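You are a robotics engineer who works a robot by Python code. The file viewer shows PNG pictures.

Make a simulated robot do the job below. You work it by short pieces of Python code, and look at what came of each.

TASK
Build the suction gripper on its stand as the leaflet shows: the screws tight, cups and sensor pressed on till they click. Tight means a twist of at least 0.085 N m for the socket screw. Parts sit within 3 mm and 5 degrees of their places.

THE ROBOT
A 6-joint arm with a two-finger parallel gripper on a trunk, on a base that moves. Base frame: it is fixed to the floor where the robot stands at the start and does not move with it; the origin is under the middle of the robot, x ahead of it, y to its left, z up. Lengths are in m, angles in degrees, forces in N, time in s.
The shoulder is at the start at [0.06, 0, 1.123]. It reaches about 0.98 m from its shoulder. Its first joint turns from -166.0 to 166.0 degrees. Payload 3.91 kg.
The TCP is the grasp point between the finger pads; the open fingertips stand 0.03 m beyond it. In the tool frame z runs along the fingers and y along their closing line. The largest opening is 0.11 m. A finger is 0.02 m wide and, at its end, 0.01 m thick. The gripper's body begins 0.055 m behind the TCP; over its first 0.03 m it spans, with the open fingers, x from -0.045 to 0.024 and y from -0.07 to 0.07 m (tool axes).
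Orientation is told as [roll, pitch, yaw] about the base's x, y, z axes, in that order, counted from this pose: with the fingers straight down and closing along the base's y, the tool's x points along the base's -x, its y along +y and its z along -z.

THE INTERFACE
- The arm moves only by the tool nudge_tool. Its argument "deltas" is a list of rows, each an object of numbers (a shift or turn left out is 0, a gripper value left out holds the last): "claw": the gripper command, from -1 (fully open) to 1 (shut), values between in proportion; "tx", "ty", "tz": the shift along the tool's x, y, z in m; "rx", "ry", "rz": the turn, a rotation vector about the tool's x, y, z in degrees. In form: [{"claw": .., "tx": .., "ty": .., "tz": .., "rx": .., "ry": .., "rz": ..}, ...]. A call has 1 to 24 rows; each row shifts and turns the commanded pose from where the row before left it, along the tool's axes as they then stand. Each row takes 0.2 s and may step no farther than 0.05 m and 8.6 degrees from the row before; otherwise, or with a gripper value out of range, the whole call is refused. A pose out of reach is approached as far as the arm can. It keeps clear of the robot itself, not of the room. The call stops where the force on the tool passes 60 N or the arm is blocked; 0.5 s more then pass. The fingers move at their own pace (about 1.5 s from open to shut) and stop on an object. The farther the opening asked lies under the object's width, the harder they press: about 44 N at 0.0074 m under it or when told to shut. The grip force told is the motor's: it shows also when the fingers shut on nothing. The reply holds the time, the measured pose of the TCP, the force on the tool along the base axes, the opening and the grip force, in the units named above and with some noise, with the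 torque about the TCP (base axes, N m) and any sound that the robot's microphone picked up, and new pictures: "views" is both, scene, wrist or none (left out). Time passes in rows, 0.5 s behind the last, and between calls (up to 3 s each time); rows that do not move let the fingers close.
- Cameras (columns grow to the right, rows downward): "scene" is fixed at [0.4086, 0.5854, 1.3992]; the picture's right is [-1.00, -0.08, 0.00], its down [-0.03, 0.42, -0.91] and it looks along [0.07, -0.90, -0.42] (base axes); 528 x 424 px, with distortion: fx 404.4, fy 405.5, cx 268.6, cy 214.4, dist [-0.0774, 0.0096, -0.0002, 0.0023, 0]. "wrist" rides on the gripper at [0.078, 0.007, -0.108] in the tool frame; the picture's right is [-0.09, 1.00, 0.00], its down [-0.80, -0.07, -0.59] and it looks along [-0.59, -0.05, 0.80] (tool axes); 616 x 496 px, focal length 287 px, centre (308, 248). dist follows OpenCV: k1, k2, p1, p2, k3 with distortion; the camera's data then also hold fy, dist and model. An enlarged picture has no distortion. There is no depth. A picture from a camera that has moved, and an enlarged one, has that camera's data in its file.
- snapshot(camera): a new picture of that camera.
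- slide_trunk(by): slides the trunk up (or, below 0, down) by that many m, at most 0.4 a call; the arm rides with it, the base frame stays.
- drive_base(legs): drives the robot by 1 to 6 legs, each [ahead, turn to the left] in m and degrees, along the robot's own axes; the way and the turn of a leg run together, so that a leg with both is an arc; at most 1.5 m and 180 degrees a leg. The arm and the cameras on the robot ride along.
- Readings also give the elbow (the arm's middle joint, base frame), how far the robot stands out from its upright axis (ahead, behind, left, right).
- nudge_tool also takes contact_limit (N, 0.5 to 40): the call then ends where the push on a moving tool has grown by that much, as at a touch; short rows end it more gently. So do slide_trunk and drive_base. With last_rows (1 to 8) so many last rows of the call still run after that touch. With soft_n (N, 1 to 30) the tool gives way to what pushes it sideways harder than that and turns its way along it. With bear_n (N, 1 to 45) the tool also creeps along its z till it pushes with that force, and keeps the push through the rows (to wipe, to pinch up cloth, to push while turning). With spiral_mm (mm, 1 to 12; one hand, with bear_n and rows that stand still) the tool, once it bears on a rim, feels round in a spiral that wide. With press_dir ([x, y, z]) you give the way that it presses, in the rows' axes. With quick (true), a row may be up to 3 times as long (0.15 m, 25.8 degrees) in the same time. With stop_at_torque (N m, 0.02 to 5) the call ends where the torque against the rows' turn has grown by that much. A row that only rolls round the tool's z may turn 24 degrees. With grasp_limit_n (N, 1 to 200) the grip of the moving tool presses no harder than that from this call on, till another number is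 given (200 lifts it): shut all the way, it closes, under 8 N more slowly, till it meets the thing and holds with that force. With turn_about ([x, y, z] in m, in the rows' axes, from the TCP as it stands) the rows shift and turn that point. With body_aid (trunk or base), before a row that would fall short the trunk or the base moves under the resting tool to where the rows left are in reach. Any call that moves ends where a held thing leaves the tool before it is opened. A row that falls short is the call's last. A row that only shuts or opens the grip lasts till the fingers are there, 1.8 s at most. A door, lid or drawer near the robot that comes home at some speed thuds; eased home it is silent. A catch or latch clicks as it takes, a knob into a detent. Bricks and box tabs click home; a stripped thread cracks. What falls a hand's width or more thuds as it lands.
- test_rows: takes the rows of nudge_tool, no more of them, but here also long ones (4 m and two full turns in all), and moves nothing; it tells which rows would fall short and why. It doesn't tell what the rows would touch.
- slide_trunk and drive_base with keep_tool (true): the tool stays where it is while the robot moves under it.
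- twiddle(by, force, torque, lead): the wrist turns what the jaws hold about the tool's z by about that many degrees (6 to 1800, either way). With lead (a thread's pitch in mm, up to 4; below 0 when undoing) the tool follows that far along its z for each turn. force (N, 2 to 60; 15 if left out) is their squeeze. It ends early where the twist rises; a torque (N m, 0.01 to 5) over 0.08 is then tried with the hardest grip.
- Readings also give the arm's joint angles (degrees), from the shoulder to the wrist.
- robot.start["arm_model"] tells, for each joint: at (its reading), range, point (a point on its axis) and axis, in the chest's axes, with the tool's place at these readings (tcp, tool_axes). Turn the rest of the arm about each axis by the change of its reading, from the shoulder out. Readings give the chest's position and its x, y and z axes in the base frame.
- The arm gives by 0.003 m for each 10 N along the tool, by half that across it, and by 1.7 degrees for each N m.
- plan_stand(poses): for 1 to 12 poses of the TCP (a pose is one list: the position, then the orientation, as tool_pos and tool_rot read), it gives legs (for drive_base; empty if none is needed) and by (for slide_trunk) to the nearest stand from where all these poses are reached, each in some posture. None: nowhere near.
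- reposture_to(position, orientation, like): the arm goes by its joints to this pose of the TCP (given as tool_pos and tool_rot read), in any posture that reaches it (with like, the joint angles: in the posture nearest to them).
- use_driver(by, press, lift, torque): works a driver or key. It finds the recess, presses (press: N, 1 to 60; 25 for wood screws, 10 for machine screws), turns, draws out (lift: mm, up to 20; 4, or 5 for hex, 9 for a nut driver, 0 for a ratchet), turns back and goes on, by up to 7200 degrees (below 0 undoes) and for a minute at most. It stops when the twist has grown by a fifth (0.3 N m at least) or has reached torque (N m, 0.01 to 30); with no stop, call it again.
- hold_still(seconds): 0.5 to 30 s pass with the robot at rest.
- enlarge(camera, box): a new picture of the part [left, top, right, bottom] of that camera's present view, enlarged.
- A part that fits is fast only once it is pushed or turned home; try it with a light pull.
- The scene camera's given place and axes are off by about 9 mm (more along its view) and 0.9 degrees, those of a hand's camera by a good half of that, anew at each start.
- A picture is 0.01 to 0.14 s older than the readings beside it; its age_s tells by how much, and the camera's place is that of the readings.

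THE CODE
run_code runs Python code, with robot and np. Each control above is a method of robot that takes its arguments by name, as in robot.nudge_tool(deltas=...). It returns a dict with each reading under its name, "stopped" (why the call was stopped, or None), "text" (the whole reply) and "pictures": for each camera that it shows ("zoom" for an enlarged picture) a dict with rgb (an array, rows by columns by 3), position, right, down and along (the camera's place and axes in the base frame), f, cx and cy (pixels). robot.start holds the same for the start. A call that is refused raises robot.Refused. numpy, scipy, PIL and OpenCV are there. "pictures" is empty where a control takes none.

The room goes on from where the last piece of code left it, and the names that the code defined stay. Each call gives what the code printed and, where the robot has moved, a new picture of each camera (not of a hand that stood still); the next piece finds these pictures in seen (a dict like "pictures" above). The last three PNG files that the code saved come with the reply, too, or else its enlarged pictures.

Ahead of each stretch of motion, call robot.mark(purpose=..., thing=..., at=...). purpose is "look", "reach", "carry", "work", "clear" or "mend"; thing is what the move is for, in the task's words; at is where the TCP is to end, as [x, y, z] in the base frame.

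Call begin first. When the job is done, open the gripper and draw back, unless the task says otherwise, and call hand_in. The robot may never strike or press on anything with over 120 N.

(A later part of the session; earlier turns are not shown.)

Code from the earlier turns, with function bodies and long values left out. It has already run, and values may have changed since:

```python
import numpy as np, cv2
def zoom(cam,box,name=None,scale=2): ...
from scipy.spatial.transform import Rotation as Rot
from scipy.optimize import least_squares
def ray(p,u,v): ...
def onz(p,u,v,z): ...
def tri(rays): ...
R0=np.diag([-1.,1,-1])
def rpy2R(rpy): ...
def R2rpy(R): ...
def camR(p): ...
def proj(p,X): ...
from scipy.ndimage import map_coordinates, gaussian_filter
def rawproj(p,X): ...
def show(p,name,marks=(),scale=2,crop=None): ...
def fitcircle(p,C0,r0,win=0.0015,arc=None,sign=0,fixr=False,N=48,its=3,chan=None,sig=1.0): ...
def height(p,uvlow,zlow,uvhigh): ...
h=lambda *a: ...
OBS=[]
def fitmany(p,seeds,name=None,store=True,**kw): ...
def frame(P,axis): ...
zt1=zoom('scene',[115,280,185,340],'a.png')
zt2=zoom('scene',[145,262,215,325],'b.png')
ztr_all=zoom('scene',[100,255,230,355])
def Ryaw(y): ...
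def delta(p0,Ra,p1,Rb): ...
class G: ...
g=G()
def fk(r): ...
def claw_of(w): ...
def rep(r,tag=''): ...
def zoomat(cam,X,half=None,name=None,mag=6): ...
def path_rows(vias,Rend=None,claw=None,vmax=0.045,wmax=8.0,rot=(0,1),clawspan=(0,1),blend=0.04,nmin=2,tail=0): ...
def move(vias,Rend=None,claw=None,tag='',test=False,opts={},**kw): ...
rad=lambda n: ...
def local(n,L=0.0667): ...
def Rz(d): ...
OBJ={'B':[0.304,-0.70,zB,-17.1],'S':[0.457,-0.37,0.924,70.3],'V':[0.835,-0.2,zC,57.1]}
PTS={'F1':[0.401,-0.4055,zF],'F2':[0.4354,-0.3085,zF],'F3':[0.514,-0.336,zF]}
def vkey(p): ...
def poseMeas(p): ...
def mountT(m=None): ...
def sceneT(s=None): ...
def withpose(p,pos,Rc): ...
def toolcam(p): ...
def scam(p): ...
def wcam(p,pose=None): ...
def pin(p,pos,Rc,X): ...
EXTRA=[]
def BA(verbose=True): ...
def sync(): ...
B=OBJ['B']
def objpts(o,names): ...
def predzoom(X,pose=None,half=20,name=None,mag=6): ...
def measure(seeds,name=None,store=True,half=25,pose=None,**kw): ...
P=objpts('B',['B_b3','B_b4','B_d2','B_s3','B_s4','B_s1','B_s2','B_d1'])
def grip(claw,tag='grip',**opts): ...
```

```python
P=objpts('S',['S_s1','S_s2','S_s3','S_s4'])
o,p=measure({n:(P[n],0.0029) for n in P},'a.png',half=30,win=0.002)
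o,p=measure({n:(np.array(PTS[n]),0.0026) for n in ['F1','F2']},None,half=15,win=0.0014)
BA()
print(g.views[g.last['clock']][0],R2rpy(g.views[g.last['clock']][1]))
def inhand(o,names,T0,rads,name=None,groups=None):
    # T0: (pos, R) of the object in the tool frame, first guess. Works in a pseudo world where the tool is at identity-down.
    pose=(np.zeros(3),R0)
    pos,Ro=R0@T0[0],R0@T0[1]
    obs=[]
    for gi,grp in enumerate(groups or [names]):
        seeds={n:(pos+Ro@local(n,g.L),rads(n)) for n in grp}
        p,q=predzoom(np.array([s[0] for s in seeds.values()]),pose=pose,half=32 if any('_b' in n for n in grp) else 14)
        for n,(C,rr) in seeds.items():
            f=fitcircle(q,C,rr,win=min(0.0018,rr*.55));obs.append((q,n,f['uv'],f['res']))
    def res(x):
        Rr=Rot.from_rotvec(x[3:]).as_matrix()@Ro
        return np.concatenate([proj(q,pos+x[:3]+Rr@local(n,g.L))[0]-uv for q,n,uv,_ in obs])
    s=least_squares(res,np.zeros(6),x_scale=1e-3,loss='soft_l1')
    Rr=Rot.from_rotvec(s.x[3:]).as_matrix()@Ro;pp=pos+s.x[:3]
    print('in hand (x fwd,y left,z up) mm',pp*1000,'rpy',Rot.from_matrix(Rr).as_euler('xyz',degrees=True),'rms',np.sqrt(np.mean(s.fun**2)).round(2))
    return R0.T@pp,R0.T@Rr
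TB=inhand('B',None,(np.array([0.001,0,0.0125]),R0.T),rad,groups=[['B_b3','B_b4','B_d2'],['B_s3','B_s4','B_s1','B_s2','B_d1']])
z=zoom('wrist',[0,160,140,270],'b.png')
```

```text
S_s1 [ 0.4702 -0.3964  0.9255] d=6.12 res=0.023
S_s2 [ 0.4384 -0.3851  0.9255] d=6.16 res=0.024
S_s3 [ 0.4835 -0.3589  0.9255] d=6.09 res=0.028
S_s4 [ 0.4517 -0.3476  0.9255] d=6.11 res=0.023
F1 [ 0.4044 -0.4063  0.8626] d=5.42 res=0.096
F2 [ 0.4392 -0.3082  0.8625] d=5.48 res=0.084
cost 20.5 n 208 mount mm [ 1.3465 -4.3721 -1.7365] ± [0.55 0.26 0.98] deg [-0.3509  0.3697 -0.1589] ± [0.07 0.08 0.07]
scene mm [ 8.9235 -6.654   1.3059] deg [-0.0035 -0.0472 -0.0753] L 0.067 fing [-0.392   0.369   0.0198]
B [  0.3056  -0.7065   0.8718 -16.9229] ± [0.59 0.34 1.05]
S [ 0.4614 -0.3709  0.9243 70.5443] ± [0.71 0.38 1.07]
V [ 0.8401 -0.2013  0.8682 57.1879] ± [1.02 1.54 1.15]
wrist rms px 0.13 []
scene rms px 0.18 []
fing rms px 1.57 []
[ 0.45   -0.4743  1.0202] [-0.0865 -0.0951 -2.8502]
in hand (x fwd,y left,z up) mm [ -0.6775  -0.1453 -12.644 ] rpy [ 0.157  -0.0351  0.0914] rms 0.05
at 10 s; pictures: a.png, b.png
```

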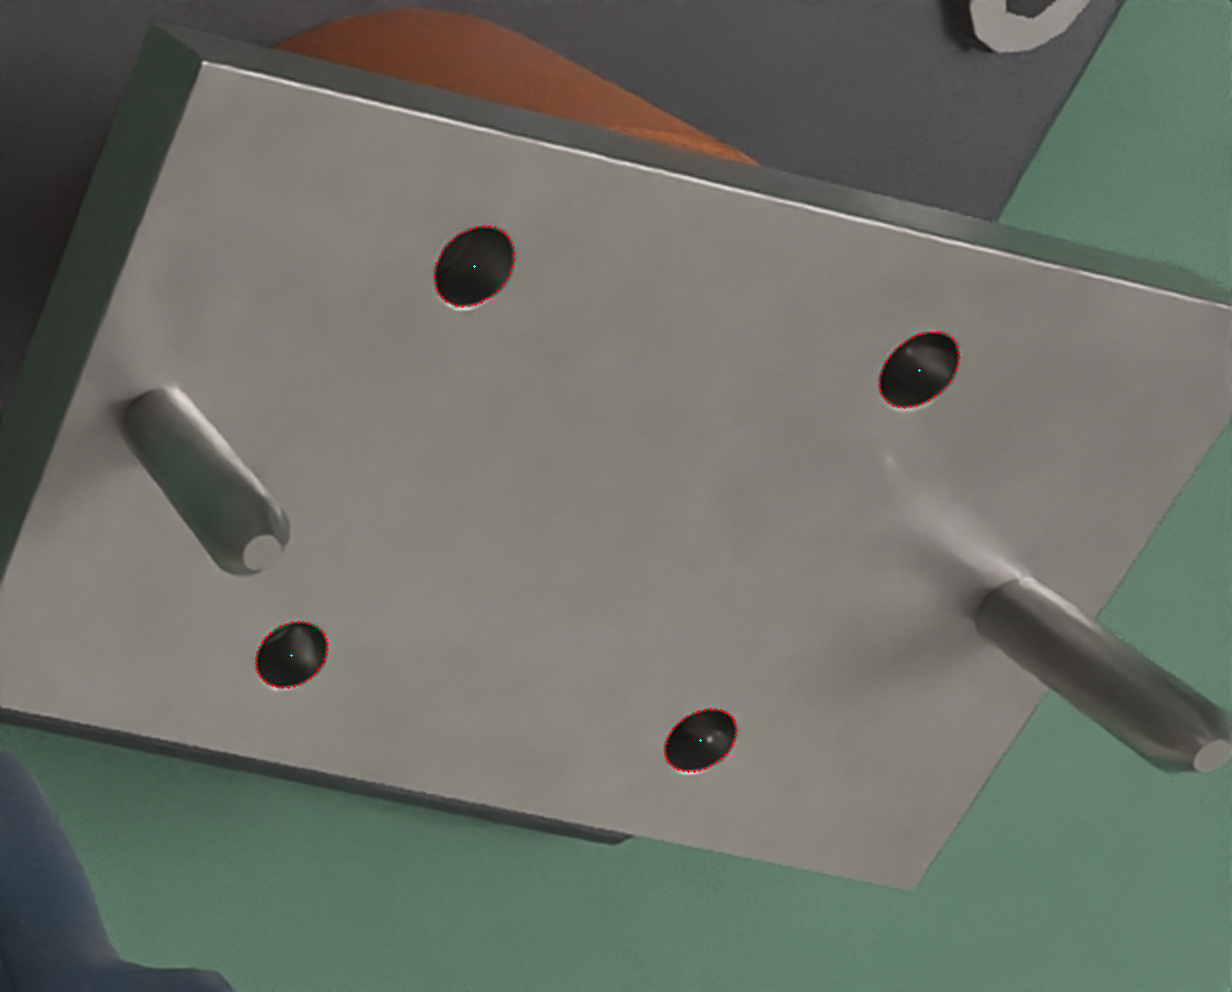

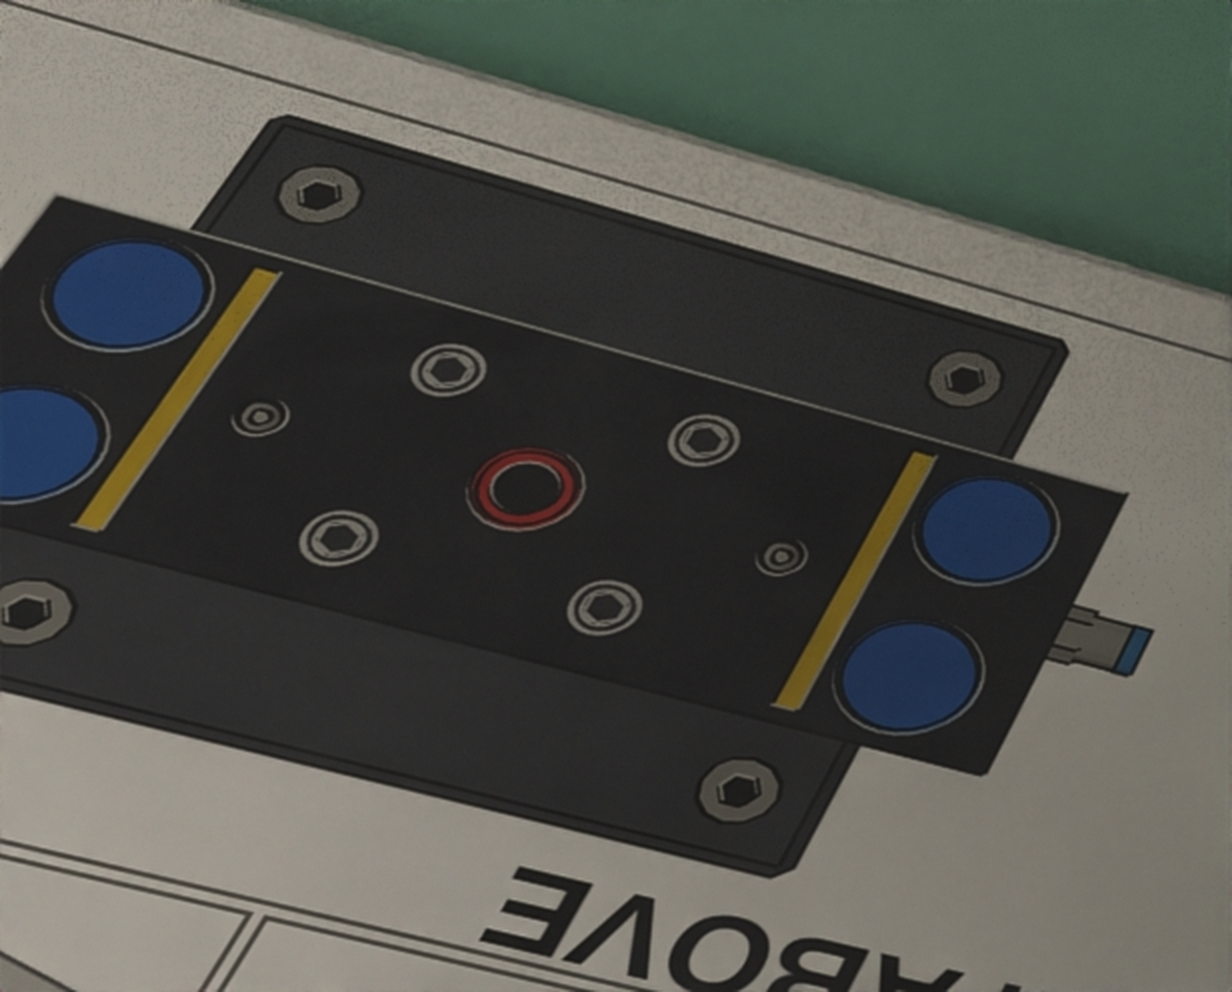

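```python
sync()
S=OBJ['S'];Sc=np.array(S[:3])
def toolfor(T,pos,Ro):
    Rt=Ro@T[1].T;return np.array(pos)-Rt@T[0],Rt
tp,tR=toolfor(TB,Sc+[0,0,0.022],Rz(S[3]));print(tp,R2rpy(tR))
r=move([[tp[0],tp[1],1.015],[tp[0],tp[1],0.995]],tR,rot=(0,0.92),blend=0.03)
zq=zoom('scene',[235,175,325,255],'a.png')
```

```text
[ 0.4615 -0.3702  0.959 ] [-0.1571  0.0348 70.4528]
 (13 rows) t=13.2 pos [ 0.4618 -0.3688  0.9925] rot [-0.3, 0.0, 70.2] | meas-cmd mm [ 0.3  1.4 -2.5] fk-cmd [ 1.2  2.1 -1.6] fkrot [-0.15  0.1  70.31]
    F [0.9, 0.2, -4.4] T [0.0, 0.01, 0.04] w 0.0573 gf 43.6 j [50.6, 26.9, 0.0, 114.2, 0.0, 38.7, -120.9] chest [0.0997, 0.0007, 1.123]
    STOP: None | ["joints allow a turn about the tool's z of: [290.0, -50.0]"]
at 13 s; pictures: scene, wrist, a.png
```

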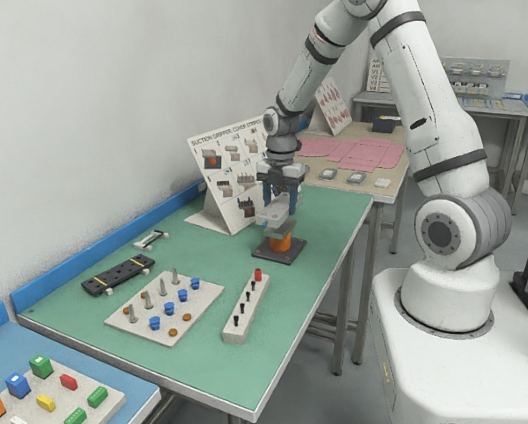

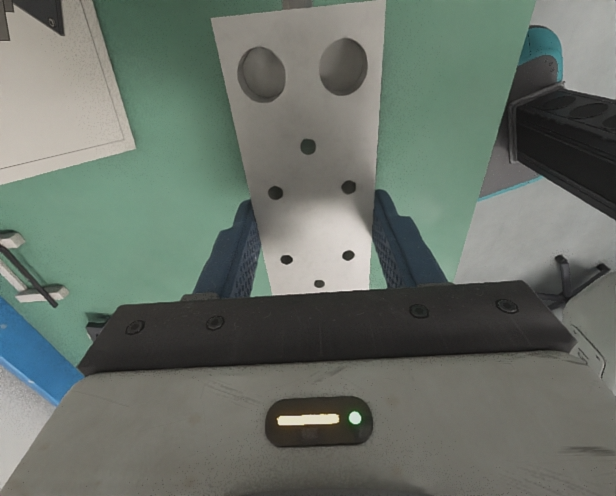

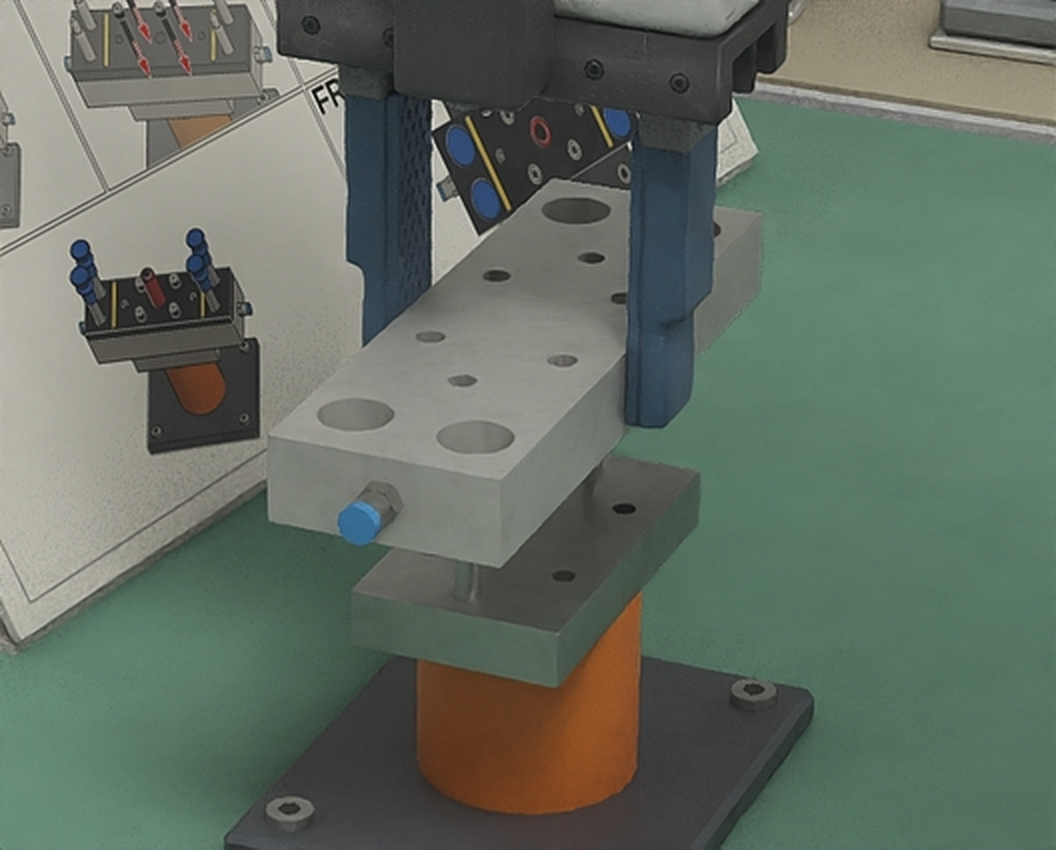

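```python
def readpose(r=None):
    r=r or g.last
    w=robot.snapshot(camera='wrist')['pictures']['wrist'];w['rd']=r
    m=poseMeas(w)
    p=(m[0][0]+m[1][0])/2;R=Rot.from_matrix([m[0][1],m[1][1],fk(r)[1],fk(r)[1]]).mean().as_matrix()
    return p,R
def scenepose(T,names,rads,name=None,pose=None,box=None):
    tp,tR=pose or readpose();print('read',tp,R2rpy(tR))
    pos=tp+tR@T[0];Ro=tR@T[1]
    X=np.array([pos+Ro@local(n,g.L) for n in names])
    p=zoomat('scene',X,half=12);q=scam(p)
    o=fitmany(q,{n:(x,rads(n)) for n,x in zip(names,X)},name,store=False)
    def res(x):
        Rr=Rot.from_rotvec(x[3:]).as_matrix()@Ro
        return np.concatenate([(proj(q,pos+x[:3]+Rr@local(n,g.L))[0]-o[n]['uv'])/0.25 for n in names]+[x[:3]/0.0005,x[3:]/np.radians(0.1)])
    s=least_squares(res,np.zeros(6),x_scale=1e-3,loss='soft_l1')
    print('shift mm',s.x[:3]*1000,'deg',np.degrees(s.x[3:]),'cost',s.cost)
    Rr=Rot.from_rotvec(s.x[3:]).as_matrix()@Ro
    return tp+s.x[:3],Rr@T[1].T,pos+s.x[:3],Rr
a,aR,bp,bR=scenepose(TB,['B_b1','B_b2','B_d1','B_s1','B_s2','B_d2','B_s3','B_b3'],rad,'a.png')
print('body',bp,Rot.from_matrix(bR).as_euler('xyz',degrees=True),'stand',S)
```

```text
read [ 0.4621 -0.3697  0.9938] [-0.1915  0.0932 70.2453]
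B_b1 [ 0.4994 -0.3134  0.9811] d=17.75 res=0.116
B_b2 [ 0.4712 -0.3032  0.9811] d=17.87 res=0.122
B_d1 [ 0.4763 -0.3339  0.9812] d=6.53 res=0.161
B_s1 [ 0.4854 -0.3582  0.9812] d=7.00 res=0.118
B_s2 [ 0.4534 -0.3471  0.9812] d=7.09 res=0.184
B_d2 [ 0.4491 -0.4097  0.9812] d=6.71 res=0.100
B_s3 [ 0.4717 -0.3961  0.9812] d=6.66 res=0.134
B_b3 [ 0.454  -0.4402  0.9813] d=17.82 res=0.145
shift mm [ 0.5398 -0.1216  0.5067] deg [-0.0625  0.072  -0.1321] cost 4.439718357099354
body [ 0.4625 -0.3705  0.9817] [ 0.0123  0.1415 70.2049] stand [np.float64(0.46142469709928907), np.float64(-0.37088793432960543), np.float64(0.924345979331418), np.float64(70.54431200579317)]
at 13 s; pictures: a.png
```

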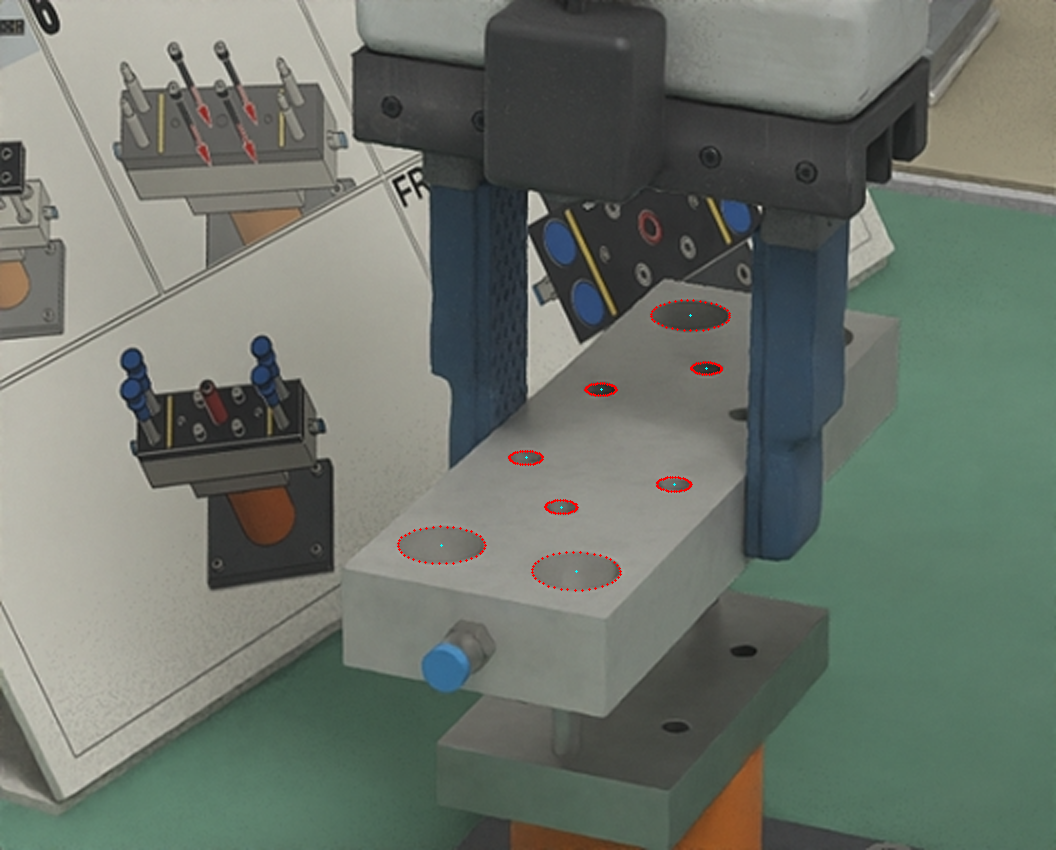

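```python
def line_rows(pts,Rend=None,step=0.005,claw=None):
    rows=[];p=g.p.copy();R=g.R.copy()
    for j,q in enumerate(pts):
        q=np.array(q,float);n=max(1,int(np.ceil(np.linalg.norm(q-p)/step-1e-6)))
        Re=Rend if (Rend is not None) else R
        rv=Rot.from_matrix(R.T@Re).as_rotvec();p_,R_=p,R
        for i in range(1,n+1):
            pn=p+(q-p)*i/n;Rn=R@Rot.from_rotvec(rv*i/n).as_matrix()
            rows.append(delta(p_,R_,pn,Rn));p_,R_=pn,Rn
        p,R=q,Re
    if claw is not None: rows[0]['claw']=claw
    return rows,p,R
def line(pts,Rend=None,step=0.005,claw=None,tag='line',tail=0,**opts):
    rows,p,R=line_rows(pts,Rend,step,claw);rows+=[{} for _ in range(tail)]
    r=robot.nudge_tool(deltas=rows,**opts)
    g.p,g.R=p,R
    if claw is not None: g.claw=claw
    rep(r,tag+' (%d rows)'%len(rows))
    if r['stopped']: g.p=readpose(r)[0]
    return r
g.p,g.R=a,aR
r=line([[tp[0],tp[1],0.992],[tp[0],tp[1],0.957]],tR,contact_limit=10)
zq=zoom('scene',[235,185,325,260],'a.png')
```

```text
line (8 rows) t=15.1 pos [ 0.4609 -0.3713  0.959 ] rot [-0.2, 0.0, 70.6] | meas-cmd mm [-0.6 -1.1  2. ] fk-cmd [-0.4  1.   1.5] fkrot [-0.21  0.02 70.64]
    F [3.9, 3.1, 0.5] T [-0.08, 0.12, 0.0] w 0.0573 gf 43.8 j [50.9, 30.7, 0.0, 115.0, 0.2, 34.1, -121.7] chest [0.0998, 0.001, 1.1232]
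    STOP: None | ["joints allow a turn about the tool's z of: [290.0, -50.0]"]
at 15 s; pictures: scene, wrist, a.png
```

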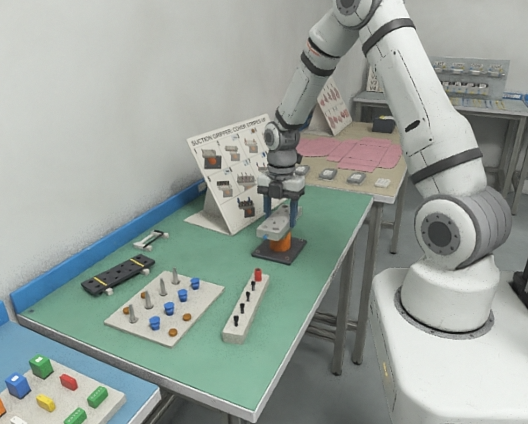

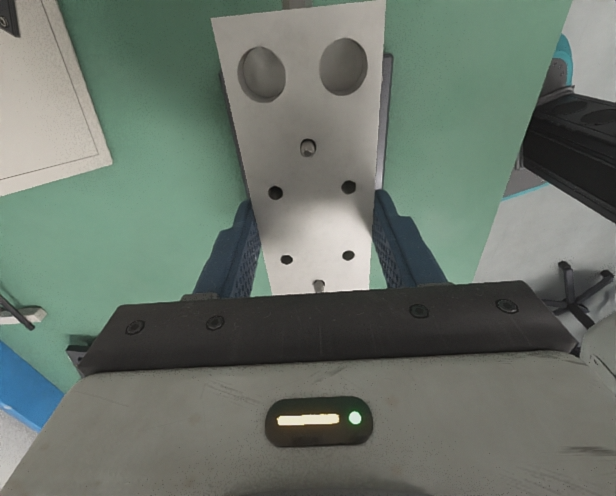

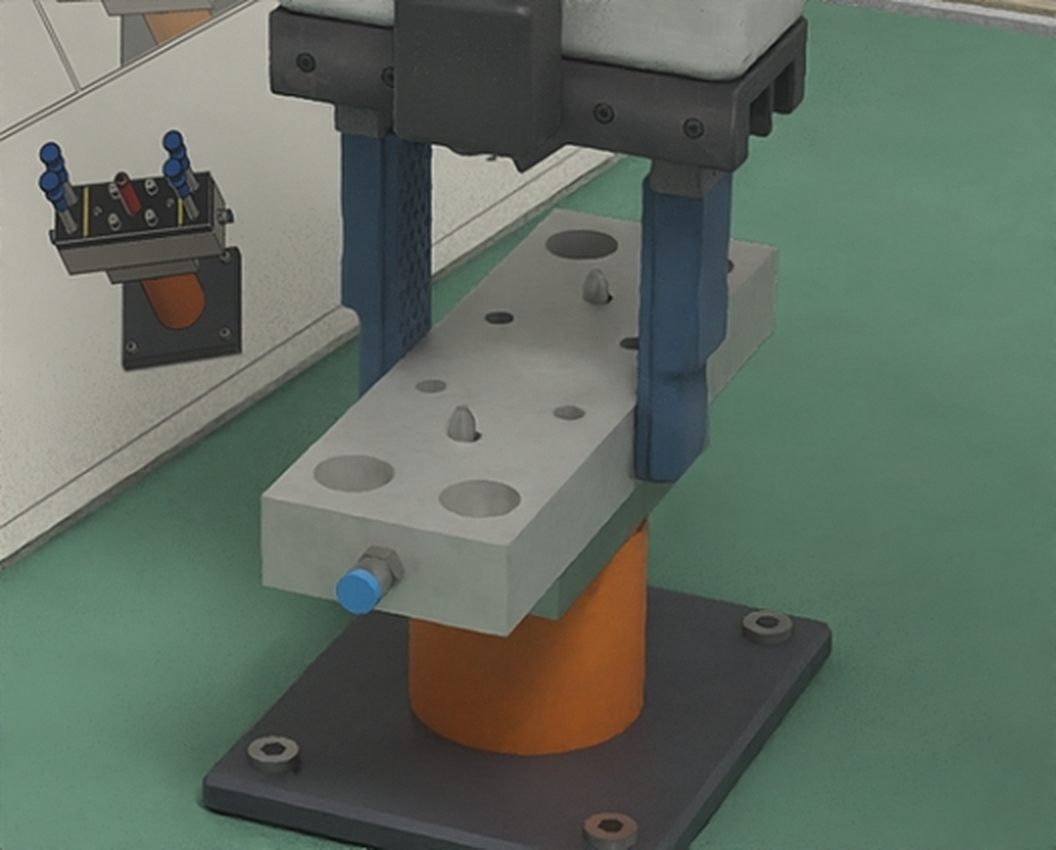

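```python
robot.mark(purpose='clear',thing='body block',at=[0.461,-0.371,1.0])
r=grip(claw_of(0.072))
OBJ['A']=[S[0],S[1],S[2]+0.022,S[3]]   # body on the stand
EXTRA.append(lambda O,P,V:[(O['A'][2]-0.022-O['S'][2])/0.0003])
P=objpts('A',['A_b3','A_b4','A_s3','A_s4','A_s1','A_s2','A_b1','A_b2'])
o,p=measure({n:(P[n],rad(n)) for n in ['A_b3','A_b4']},None,half=34,pose=readpose())
o,p=measure({n:(P[n],rad(n)) for n in ['A_s3','A_s4','A_s1','A_s2']},'a.png',half=14,pose=readpose())
def smeasure(seeds,name=None,store=True,half=12,**kw):
    p=zoomat('scene',np.array([s[0] for s in seeds.values()])-g.sc[:3],half=half);q=scam(p)
    out=fitmany(q,seeds,name,store=False,**kw)
    if store:
        for n,f in out.items(): OBS.append((p,n,f['uv']))
    return out,q
o,q=smeasure({n:(P[n],rad(n)) for n in ['A_b1','A_b2','A_s1','A_s2','A_s3','A_b3']},'b.png')
BA()
print(g.views[g.last['clock']][0],R2rpy(g.views[g.last['clock']][1]))
```

```text
grip t=16.1 pos [ 0.4612 -0.3715  0.9589] rot [-0.2, 0.1, 70.7] | meas-cmd mm [-0.3 -1.3  1.9] fk-cmd [-0.3  0.4  1.1] fkrot [-0.19  0.06 70.72]
    F [-0.6, 0.1, 0.9] T [-0.03, -0.03, -0.01] w 0.0715 gf 0.1 j [50.9, 30.8, 0.0, 114.9, 0.1, 34.1, -121.7] chest [0.0996, 0.0009, 1.1231]
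    STOP: None | ['mean force: [-0.05, 0.1, -1.35]', "joints allow a turn about the tool's z of: [290.0, -50.0]"]
A_b3 [ 0.4532 -0.4396  0.9463] d=17.87 res=0.027
A_b4 [ 0.4249 -0.4298  0.9463] d=17.85 res=0.023
A_s3 [ 0.4705 -0.3959  0.9463] d=7.10 res=0.014
A_s4 [ 0.4384 -0.3847  0.9463] d=7.11 res=0.015
A_s1 [ 0.4837 -0.358   0.9463] d=7.10 res=0.011
A_s2 [ 0.4515 -0.3469  0.9463] d=7.10 res=0.015
A_b1 [ 0.4973 -0.3131  0.9463] d=17.78 res=0.127
A_b2 [ 0.4689 -0.3032  0.9463] d=17.77 res=0.132
A_s1 [ 0.4836 -0.3582  0.9463] d=6.89 res=0.136
A_s2 [ 0.4515 -0.3471  0.9463] d=7.09 res=0.140
A_s3 [ 0.4704 -0.396   0.9463] d=6.58 res=0.145
A_b3 [ 0.4531 -0.4398  0.9463] d=17.77 res=0.123
cost 22.2 n 245 mount mm [ 1.3089 -4.3281 -1.6762] ± [0.44 0.23 0.81] deg [-0.3513  0.3545 -0.1526] ± [0.06 0.07 0.07]
scene mm [ 8.6824 -6.8018  1.3413] deg [-0.0086 -0.0603 -0.0731] L 0.067 fing [-0.3975  0.3494  0.0189]
B [  0.3056  -0.7065   0.8717 -16.9338] ± [0.49 0.31 0.89]
S [ 0.4614 -0.3709  0.9243 70.5399] ± [0.42 0.33 0.9 ]
V [ 0.8401 -0.2014  0.8681 57.1899] ± [0.72 1.33 1.01]
A [ 0.461  -0.3714  0.9464 70.8028] ± [0.41 0.47 0.83]
wrist rms px 0.12 []
scene rms px 0.17 []
fing rms px 1.56 []
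[ 0.4612 -0.371   0.959 ] [-0.1594  0.0977 70.7134]
at 16 s; pictures: scene, wrist, a.png, b.png
```

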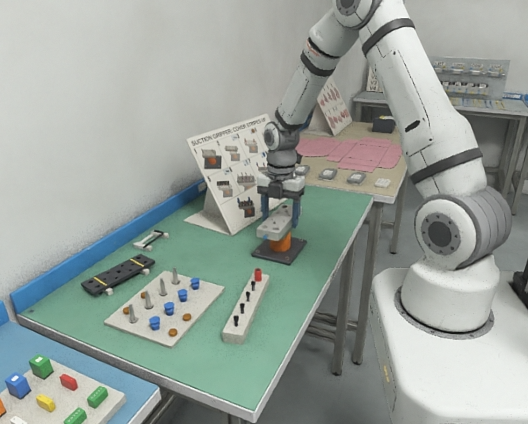

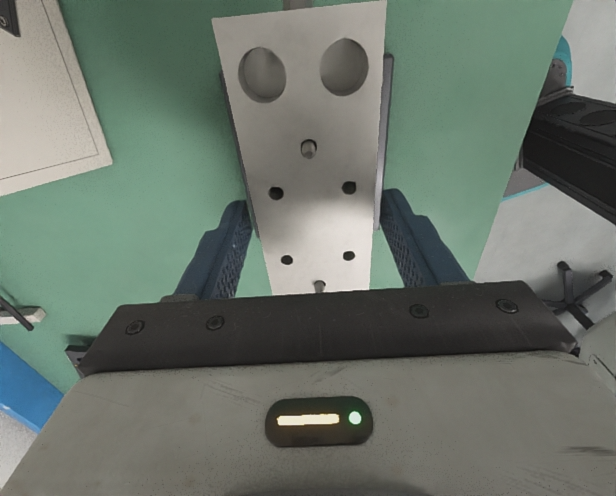

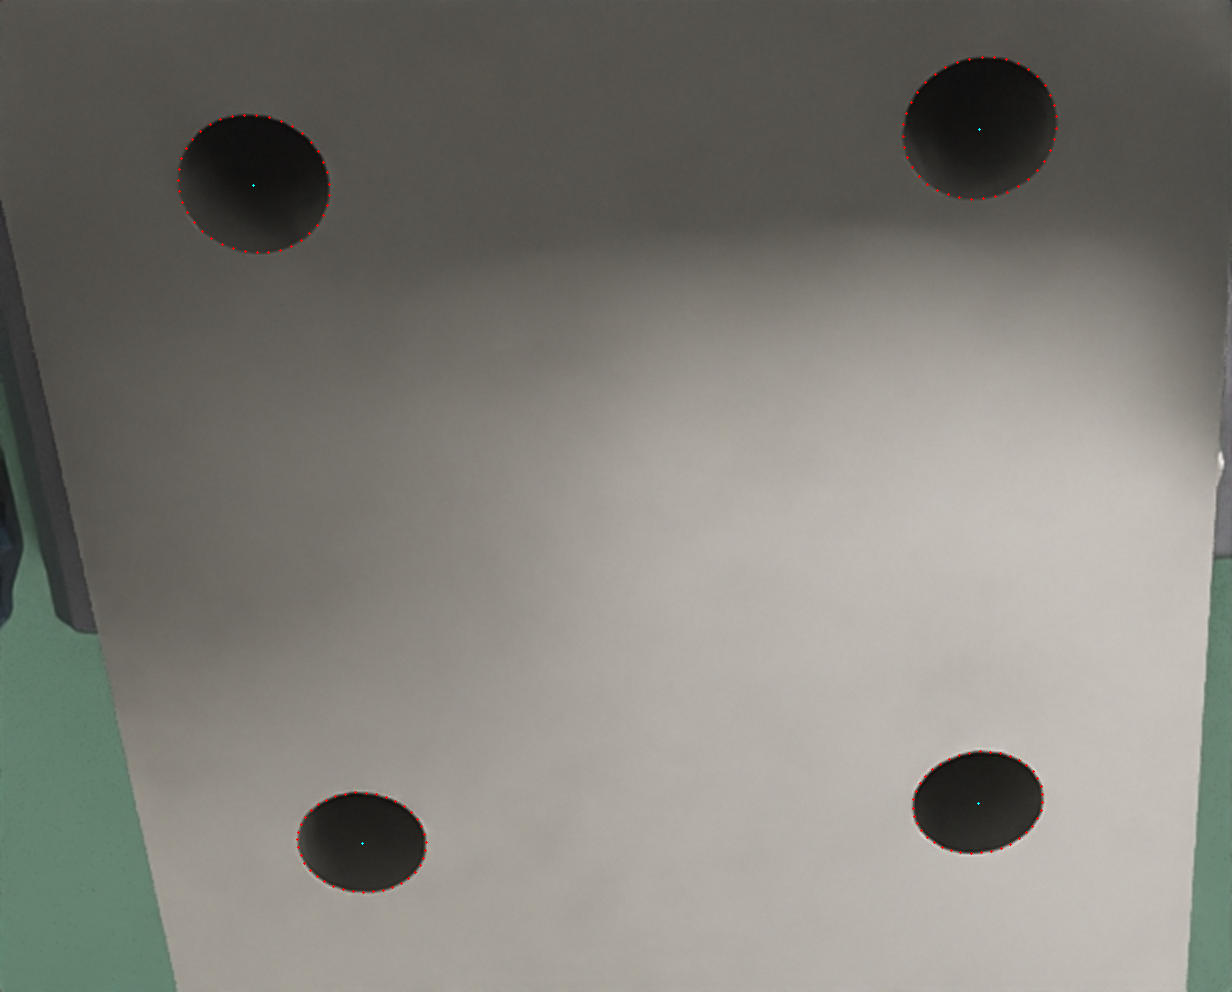

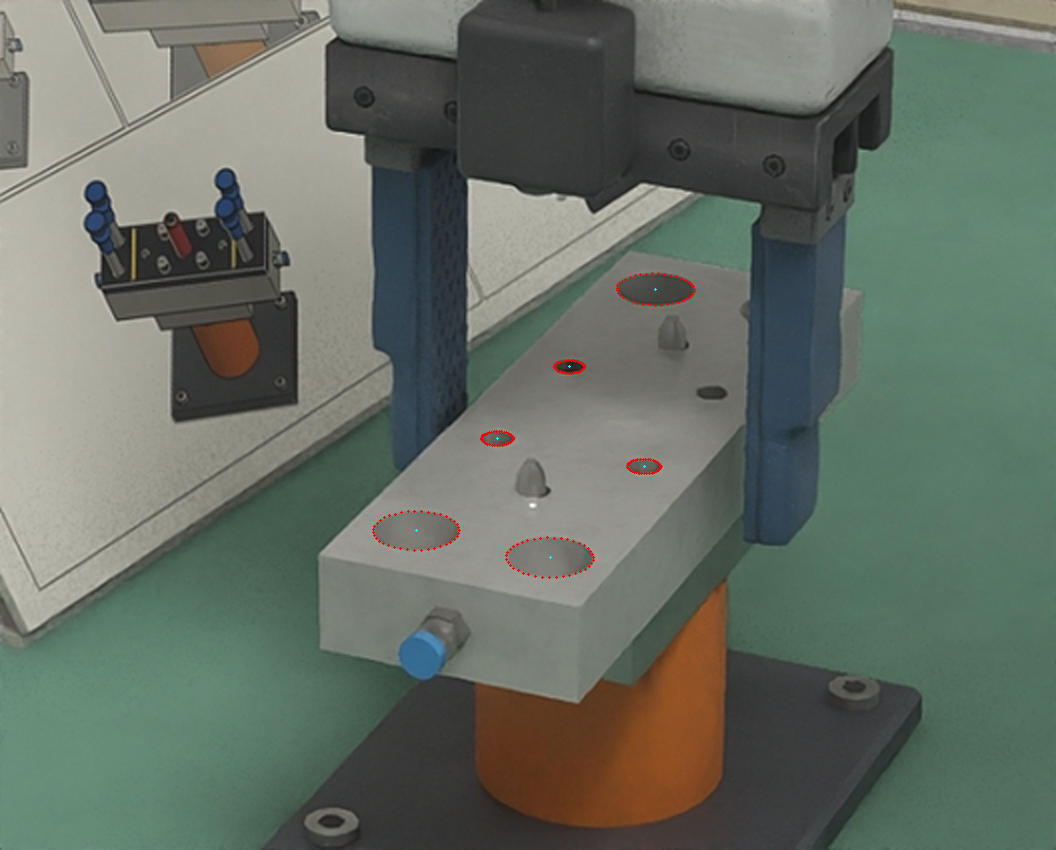

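```python
from scipy.spatial import cKDTree
def surf(prof,n=120):
    th=np.linspace(0,2*np.pi,n,endpoint=False);cs=np.c_[np.cos(th),np.sin(th)]
    D=[]
    for (r0,z0),(r1,z1) in zip(prof[:-1],prof[1:]):
        k=max(1,int(np.hypot(r1-r0,z1-z0)/0.0004))
        D+=[(r0+(r1-r0)*t,z0+(z1-z0)*t) for t in np.arange(k)/k]
    D.append(prof[-1])
    return np.concatenate([np.c_[r*cs,np.full(n,z)] for r,z in D]),[np.c_[r*cs,np.full(n,z)] for r,z in prof]
def sil(q,base,prof,Ra=np.eye(3),step=5):
    X,rings=surf(prof);uv=proj(q,base+X@Ra.T)
    o=np.floor(uv.min(0))-8;sz=((uv.max(0)-o+8)*2).astype(int)
    m=np.zeros((sz[1],sz[0]),np.uint8)
    U=[(proj(q,base+r@Ra.T)-o)*2 for r in rings]
    for a,b in zip(U[:-1],U[1:]): cv2.fillConvexPoly(m,cv2.convexHull(np.round(np.r_[a,b]*8).astype(np.int32)),255,shift=3)
    c=max(cv2.findContours(m,cv2.RETR_EXTERNAL,cv2.CHAIN_APPROX_NONE)[0],key=len)[::step*2,0]
    ms=gaussian_filter(m.astype(float),4);gy,gx=np.gradient(ms)
    n=-np.c_[gx[c[:,1],c[:,0]],gy[c[:,1],c[:,0]]];n/=np.linalg.norm(n,axis=1)[:,None]+1e-9
    c=c/2+o;T=cKDTree(uv);idx=[]
    for ci,ni in zip(c,n):
        k=T.query(ci,k=14)[1];d=uv[k]-ci
        idx.append(k[np.argmax(d@ni-0.15*np.abs(d@[-ni[1],ni[0]]))])
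    return X[idx],n
def edges(q,uv,n,win,chan=None,sign=0):
    key='_sm'
    if key not in q: q[key]=np.stack([gaussian_filter(q['rgb'][...,k].astype(float),0.9) for k in range(3)],-1)
    img=q[key];s=np.arange(-win,win+.01,0.5)
    pu=uv[:,0,None]+s*n[:,0,None];pv=uv[:,1,None]+s*n[:,1,None]
    pr=np.stack([map_coordinates(img[...,k],[pv,pu],order=1,mode='nearest') for k in range(3)],-1)
    if chan is not None: pr=(pr@np.array(chan,float))[...,None]
    gr=np.gradient(pr,axis=1);gr=np.linalg.norm(gr,axis=2) if sign==0 else sign*gr.mean(2)
    gw=gr*np.exp(-0.5*(s/win)**2)
    i=np.argmax(gw[:,1:-1],1)+1;ar=np.arange(len(uv));a,b,c=gr[ar,i-1],gr[ar,i],gr[ar,i+1]
    den=a-2*b+c;o=np.where(den<0,0.5*(a-c)/np.where(den<0,den,1),0)
    ok=(uv[:,0]>2)&(uv[:,1]>2)&(uv[:,0]<img.shape[1]-3)&(uv[:,1]<img.shape[0]-3)&(b>0.6)
    return s[i]+np.clip(o,-1,1)*0.5,ok
def fitrev(qs,base,prof,free='xy',valid=None,win=0.0015,chan=None,sign=0,names=None,its=4,Ra=None,prior=None,tag='',quiet=False):
    if isinstance(qs,dict): qs=[qs]
    base=np.array(base,float);x=np.zeros(6);Ra=np.eye(3) if Ra is None else Ra  # dx dy dz dr tiltx tilty
    sg=np.array([0.005 if c in free else 1e-7 for c in 'xyzr']+[np.radians(3) if 't' in free else 1e-7]*2)
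    if prior is not None:
        for k,v in prior.items(): sg[k]=v
    def pts(X,x):
        rr=np.linalg.norm(X[:,:2],axis=1,keepdims=True)+1e-9
        X=X+np.c_[X[:,:2]/rr*x[3],np.zeros(len(X))]
        return base+x[:3]+X@(Rot.from_rotvec([x[4],x[5],0]).as_matrix()@Ra).T
    for it in range(its):
        dat=[]
        for j,q in enumerate(qs):
            X,n=sil(q,base+x[:3],prof,Rot.from_rotvec([x[4],x[5],0]).as_matrix()@Ra)
            uv=proj(q,pts(X,x));ppm=q['f']/((base-q['position'])@q['along'])
            d,ok=edges(q,uv,n,max(2.5,win*ppm*0.6**it),chan,sign)
            if valid is not None: ok&=valid(X,n,j)
            dat.append((q,X[ok],n[ok],(uv+d[:,None]*n)[ok],ppm))
        def res(y):
            return np.concatenate([((proj(q,pts(X,y*sg))-E)*n).sum(1)/max(0.5,ppm*0.00008) for q,X,n,E,ppm in dat if len(X)]+[y])
        s=least_squares(res,x/sg,loss='cauchy');x=s.x*sg
    e=[np.abs(((proj(q,pts(X,x))-E)*n).sum(1))/ppm*1000 for q,X,n,E,ppm in dat if len(X)]
    if not quiet: print(tag,np.round(base+x[:3],5),'shift',np.round(x[:3]*1000,2),'dr %.2f'%(x[3]*1000),'tilt',np.round(np.degrees(x[4:]),1),'res mm',[round(float(np.median(v)),3) for v in e],'n',[len(v) for v in e])
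    for q,X,n,E,ppm in dat:
        if len(X): q.setdefault('_marks',[]).extend([(E,(0,255,0)),(proj(q,pts(X,x)),(255,0,0))])
    return dict(pos=base+x[:3],dr=x[3],R=Rot.from_rotvec([x[4],x[5],0]).as_matrix()@Ra,res=max(np.median(v) for v in e))
def showm(q,name,scale=2): show(q,name,q.get('_marks',[]),scale)
mm=lambda L:[(r/1000,z/1000) for r,z in L]
zt=OBJ['B'][2]-0.022
qa=scam(ztr_all);q1=scam(zt1);q2=scam(zt2)
print('tray',height(qa,h(585,771),zt,h(583,750)),height(qa,h(38,580),zt,h(35,560)))
zT=zt+0.0065
PLUG=mm([(8.3,-7),(8.3,-0.8),(7.5,0)])   # origin: top centre
CUP=mm([(7,-21),(7,-13),(10,-9),(7.5,-5.5),(11,-0.6),(11,0)])
STEM=mm([(8.3,-42),(8.3,-40),(5,-40),(5,-10.5),(3.5,-10),(3.5,-2.5),(2,0)])
PART={}
for n,uv in dict(P1=(598,625),P2=(713,503),P3=(228,456),P4=(373,333)).items():
    PART[n]=fitrev(q1 if n!='P2' else q2,onz(qa,*h(*uv),zT+0.0065),PLUG,'xyr',chan=[1,0,-1],sign=-1,tag=n,valid=(lambda X,nn,j:nn[:,0]<0.3) if n in('P3','P4') else None)['pos']
for n,uv in dict(C1=(452,535),C2=(569,417),C3=(679,313),C4=(779,218)).items():
    PART[n]=fitrev(q1 if n=='C1' else q2,onz(qa,*h(*uv),zT+0.021),CUP,'xy',chan=[-1,0,1],sign=-1,tag=n,valid=lambda X,nn,j:X[:,2]>-0.001)['pos']
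for n,uv in dict(T1=(256,414),T2=(389,306),T3=(511,205),T4=(612,117)).items():
    PART[n]=fitrev(q1 if n=='T1' else q2,onz(qa,*h(*uv),zT+0.042),STEM,'xy',tag=n)['pos']
showm(q1,'a.png');showm(q2,'b.png')
```

```text
tray (array([0.6455, 0.0202, 0.8497]), array([0.6453, 0.0202, 0.8562])) (array([ 0.8055, -0.0344,  0.8497]), array([ 0.8052, -0.0346,  0.8561]))
P1 [ 0.6524 -0.0157  0.8627] shift [ 0.73 -0.68  0.  ] dr -0.13 tilt [-0. -0.] res mm [0.031] n [36]
P2 [ 0.6361 -0.0633  0.8627] shift [ 0.66 -0.96 -0.  ] dr -0.14 tilt [ 0. -0.] res mm [0.05] n [33]
P3 [ 0.7693 -0.072   0.8627] shift [ 0.95 -1.14 -0.  ] dr -0.11 tilt [-0. -0.] res mm [0.035] n [22]
P4 [ 0.7508 -0.1278  0.8627] shift [ 1.36 -1.56  0.  ] dr -0.14 tilt [-0. -0.] res mm [0.054] n [18]
C1 [ 0.6913 -0.0278  0.8772] shift [ 0.19  0.17 -0.  ] dr -0.00 tilt [0. 0.] res mm [0.04] n [25]
C2 [ 0.6763 -0.0755  0.8772] shift [ 0.03  0.43 -0.  ] dr -0.00 tilt [ 0. -0.] res mm [0.062] n [22]
C3 [ 0.6602 -0.1229  0.8772] shift [ 0.3  -0.06 -0.  ] dr -0.00 tilt [-0. -0.] res mm [0.037] n [21]
C4 [ 0.6437 -0.1698  0.8772] shift [ 0.12  0.05 -0.  ] dr -0.00 tilt [-0. -0.] res mm [0.044] n [20]
T1 [ 0.7448 -0.0439  0.8982] shift [0.1  0.63 0.  ] dr 0.00 tilt [0. 0.] res mm [0.104] n [66]
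T2 [ 0.7277 -0.0916  0.8982] shift [ 0.23 -0.06  0.  ] dr -0.00 tilt [0. 0.] res mm [0.118] n [61]
T3 [ 0.7106 -0.1398  0.8982] shift [0.23 0.29 0.  ] dr -0.00 tilt [0. 0.] res mm [0.136] n [58]
T4 [ 0.6955 -0.1864  0.8982] shift [0.09 0.06 0.  ] dr 0.00 tilt [-0. -0.] res mm [0.106] n [56]
at 16 s; pictures: a.png, b.png
```

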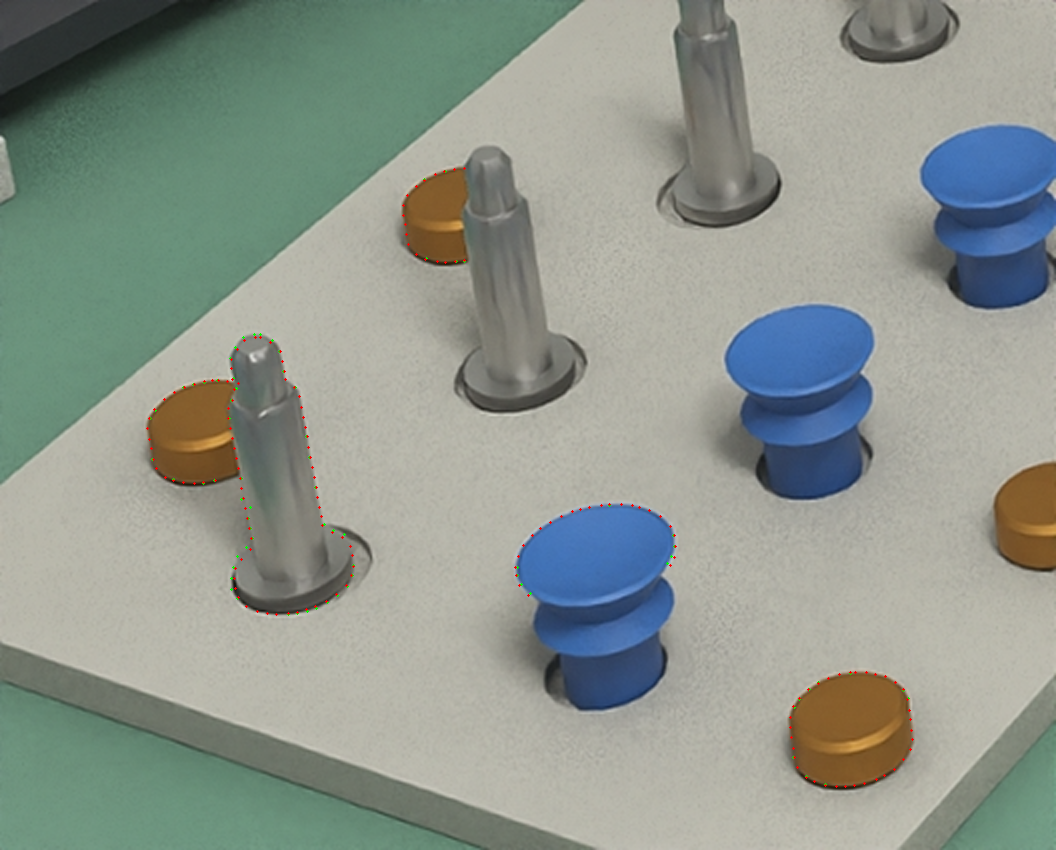

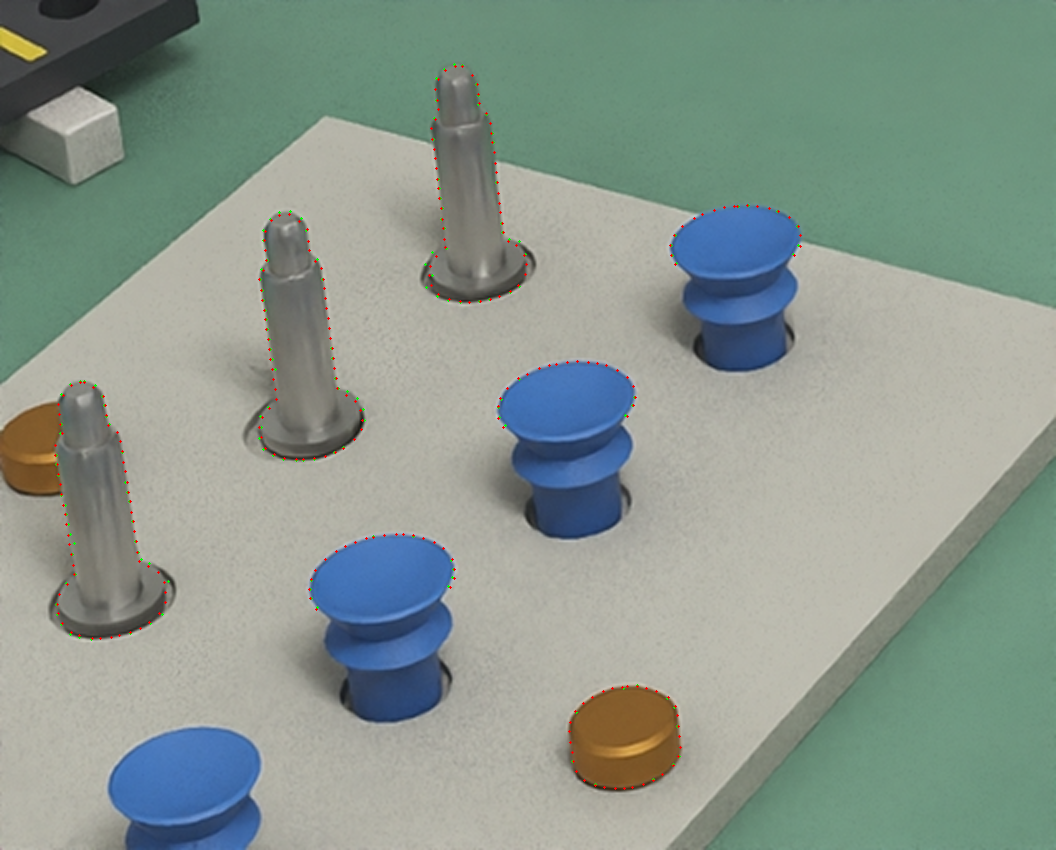

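```python
sync()
YW=-19.2
P=PART['P2']
robot.mark(purpose='reach',thing='first brown plug',at=[P[0],P[1],0.888])
r=move([[g.p[0],g.p[1],1.02],[P[0],P[1],0.97],[P[0],P[1],0.908]],Ryaw(YW),claw_of(0.030),rot=(0.1,0.92),clawspan=(0.2,1),blend=0.035)
pose=readpose();print(pose[0],R2rpy(pose[1]))
p,q=predzoom(np.array([PART['P2']]),pose=pose)
f=fitrev(q,PART['P2'],PLUG,'xyr',chan=[1,0,-1],sign=-1,win=0.003);showm(q,'a.png')
```

```text
(17 rows) t=19.9 pos [ 0.6364 -0.0619  0.9058] rot [0.3, 0.1, -19.1] | meas-cmd mm [ 0.3  1.4 -2.2] fk-cmd [ 1.   1.7 -1.7] fkrot [  0.32   0.09 -19.21]
    F [-0.4, -0.4, 0.4] T [0.01, 0.0, -0.01] w 0.0297 gf 0.1 j [7.6, 37.2, 0.0, 114.4, 0.7, 28.4, 11.0] chest [0.0999, 0.0009, 1.1231]
    STOP: None | ["joints allow a turn about the tool's z of: [160.0, -180.0]"]
[ 0.6364 -0.0622  0.9063] [  0.307    0.1179 -19.185 ]
 [ 0.6368 -0.0609  0.8627] shift [ 0.65  2.38 -0.  ] dr 0.02 tilt [0. 0.] res mm [0.021] n [101]
at 20 s; pictures: scene, wrist, a.png
```

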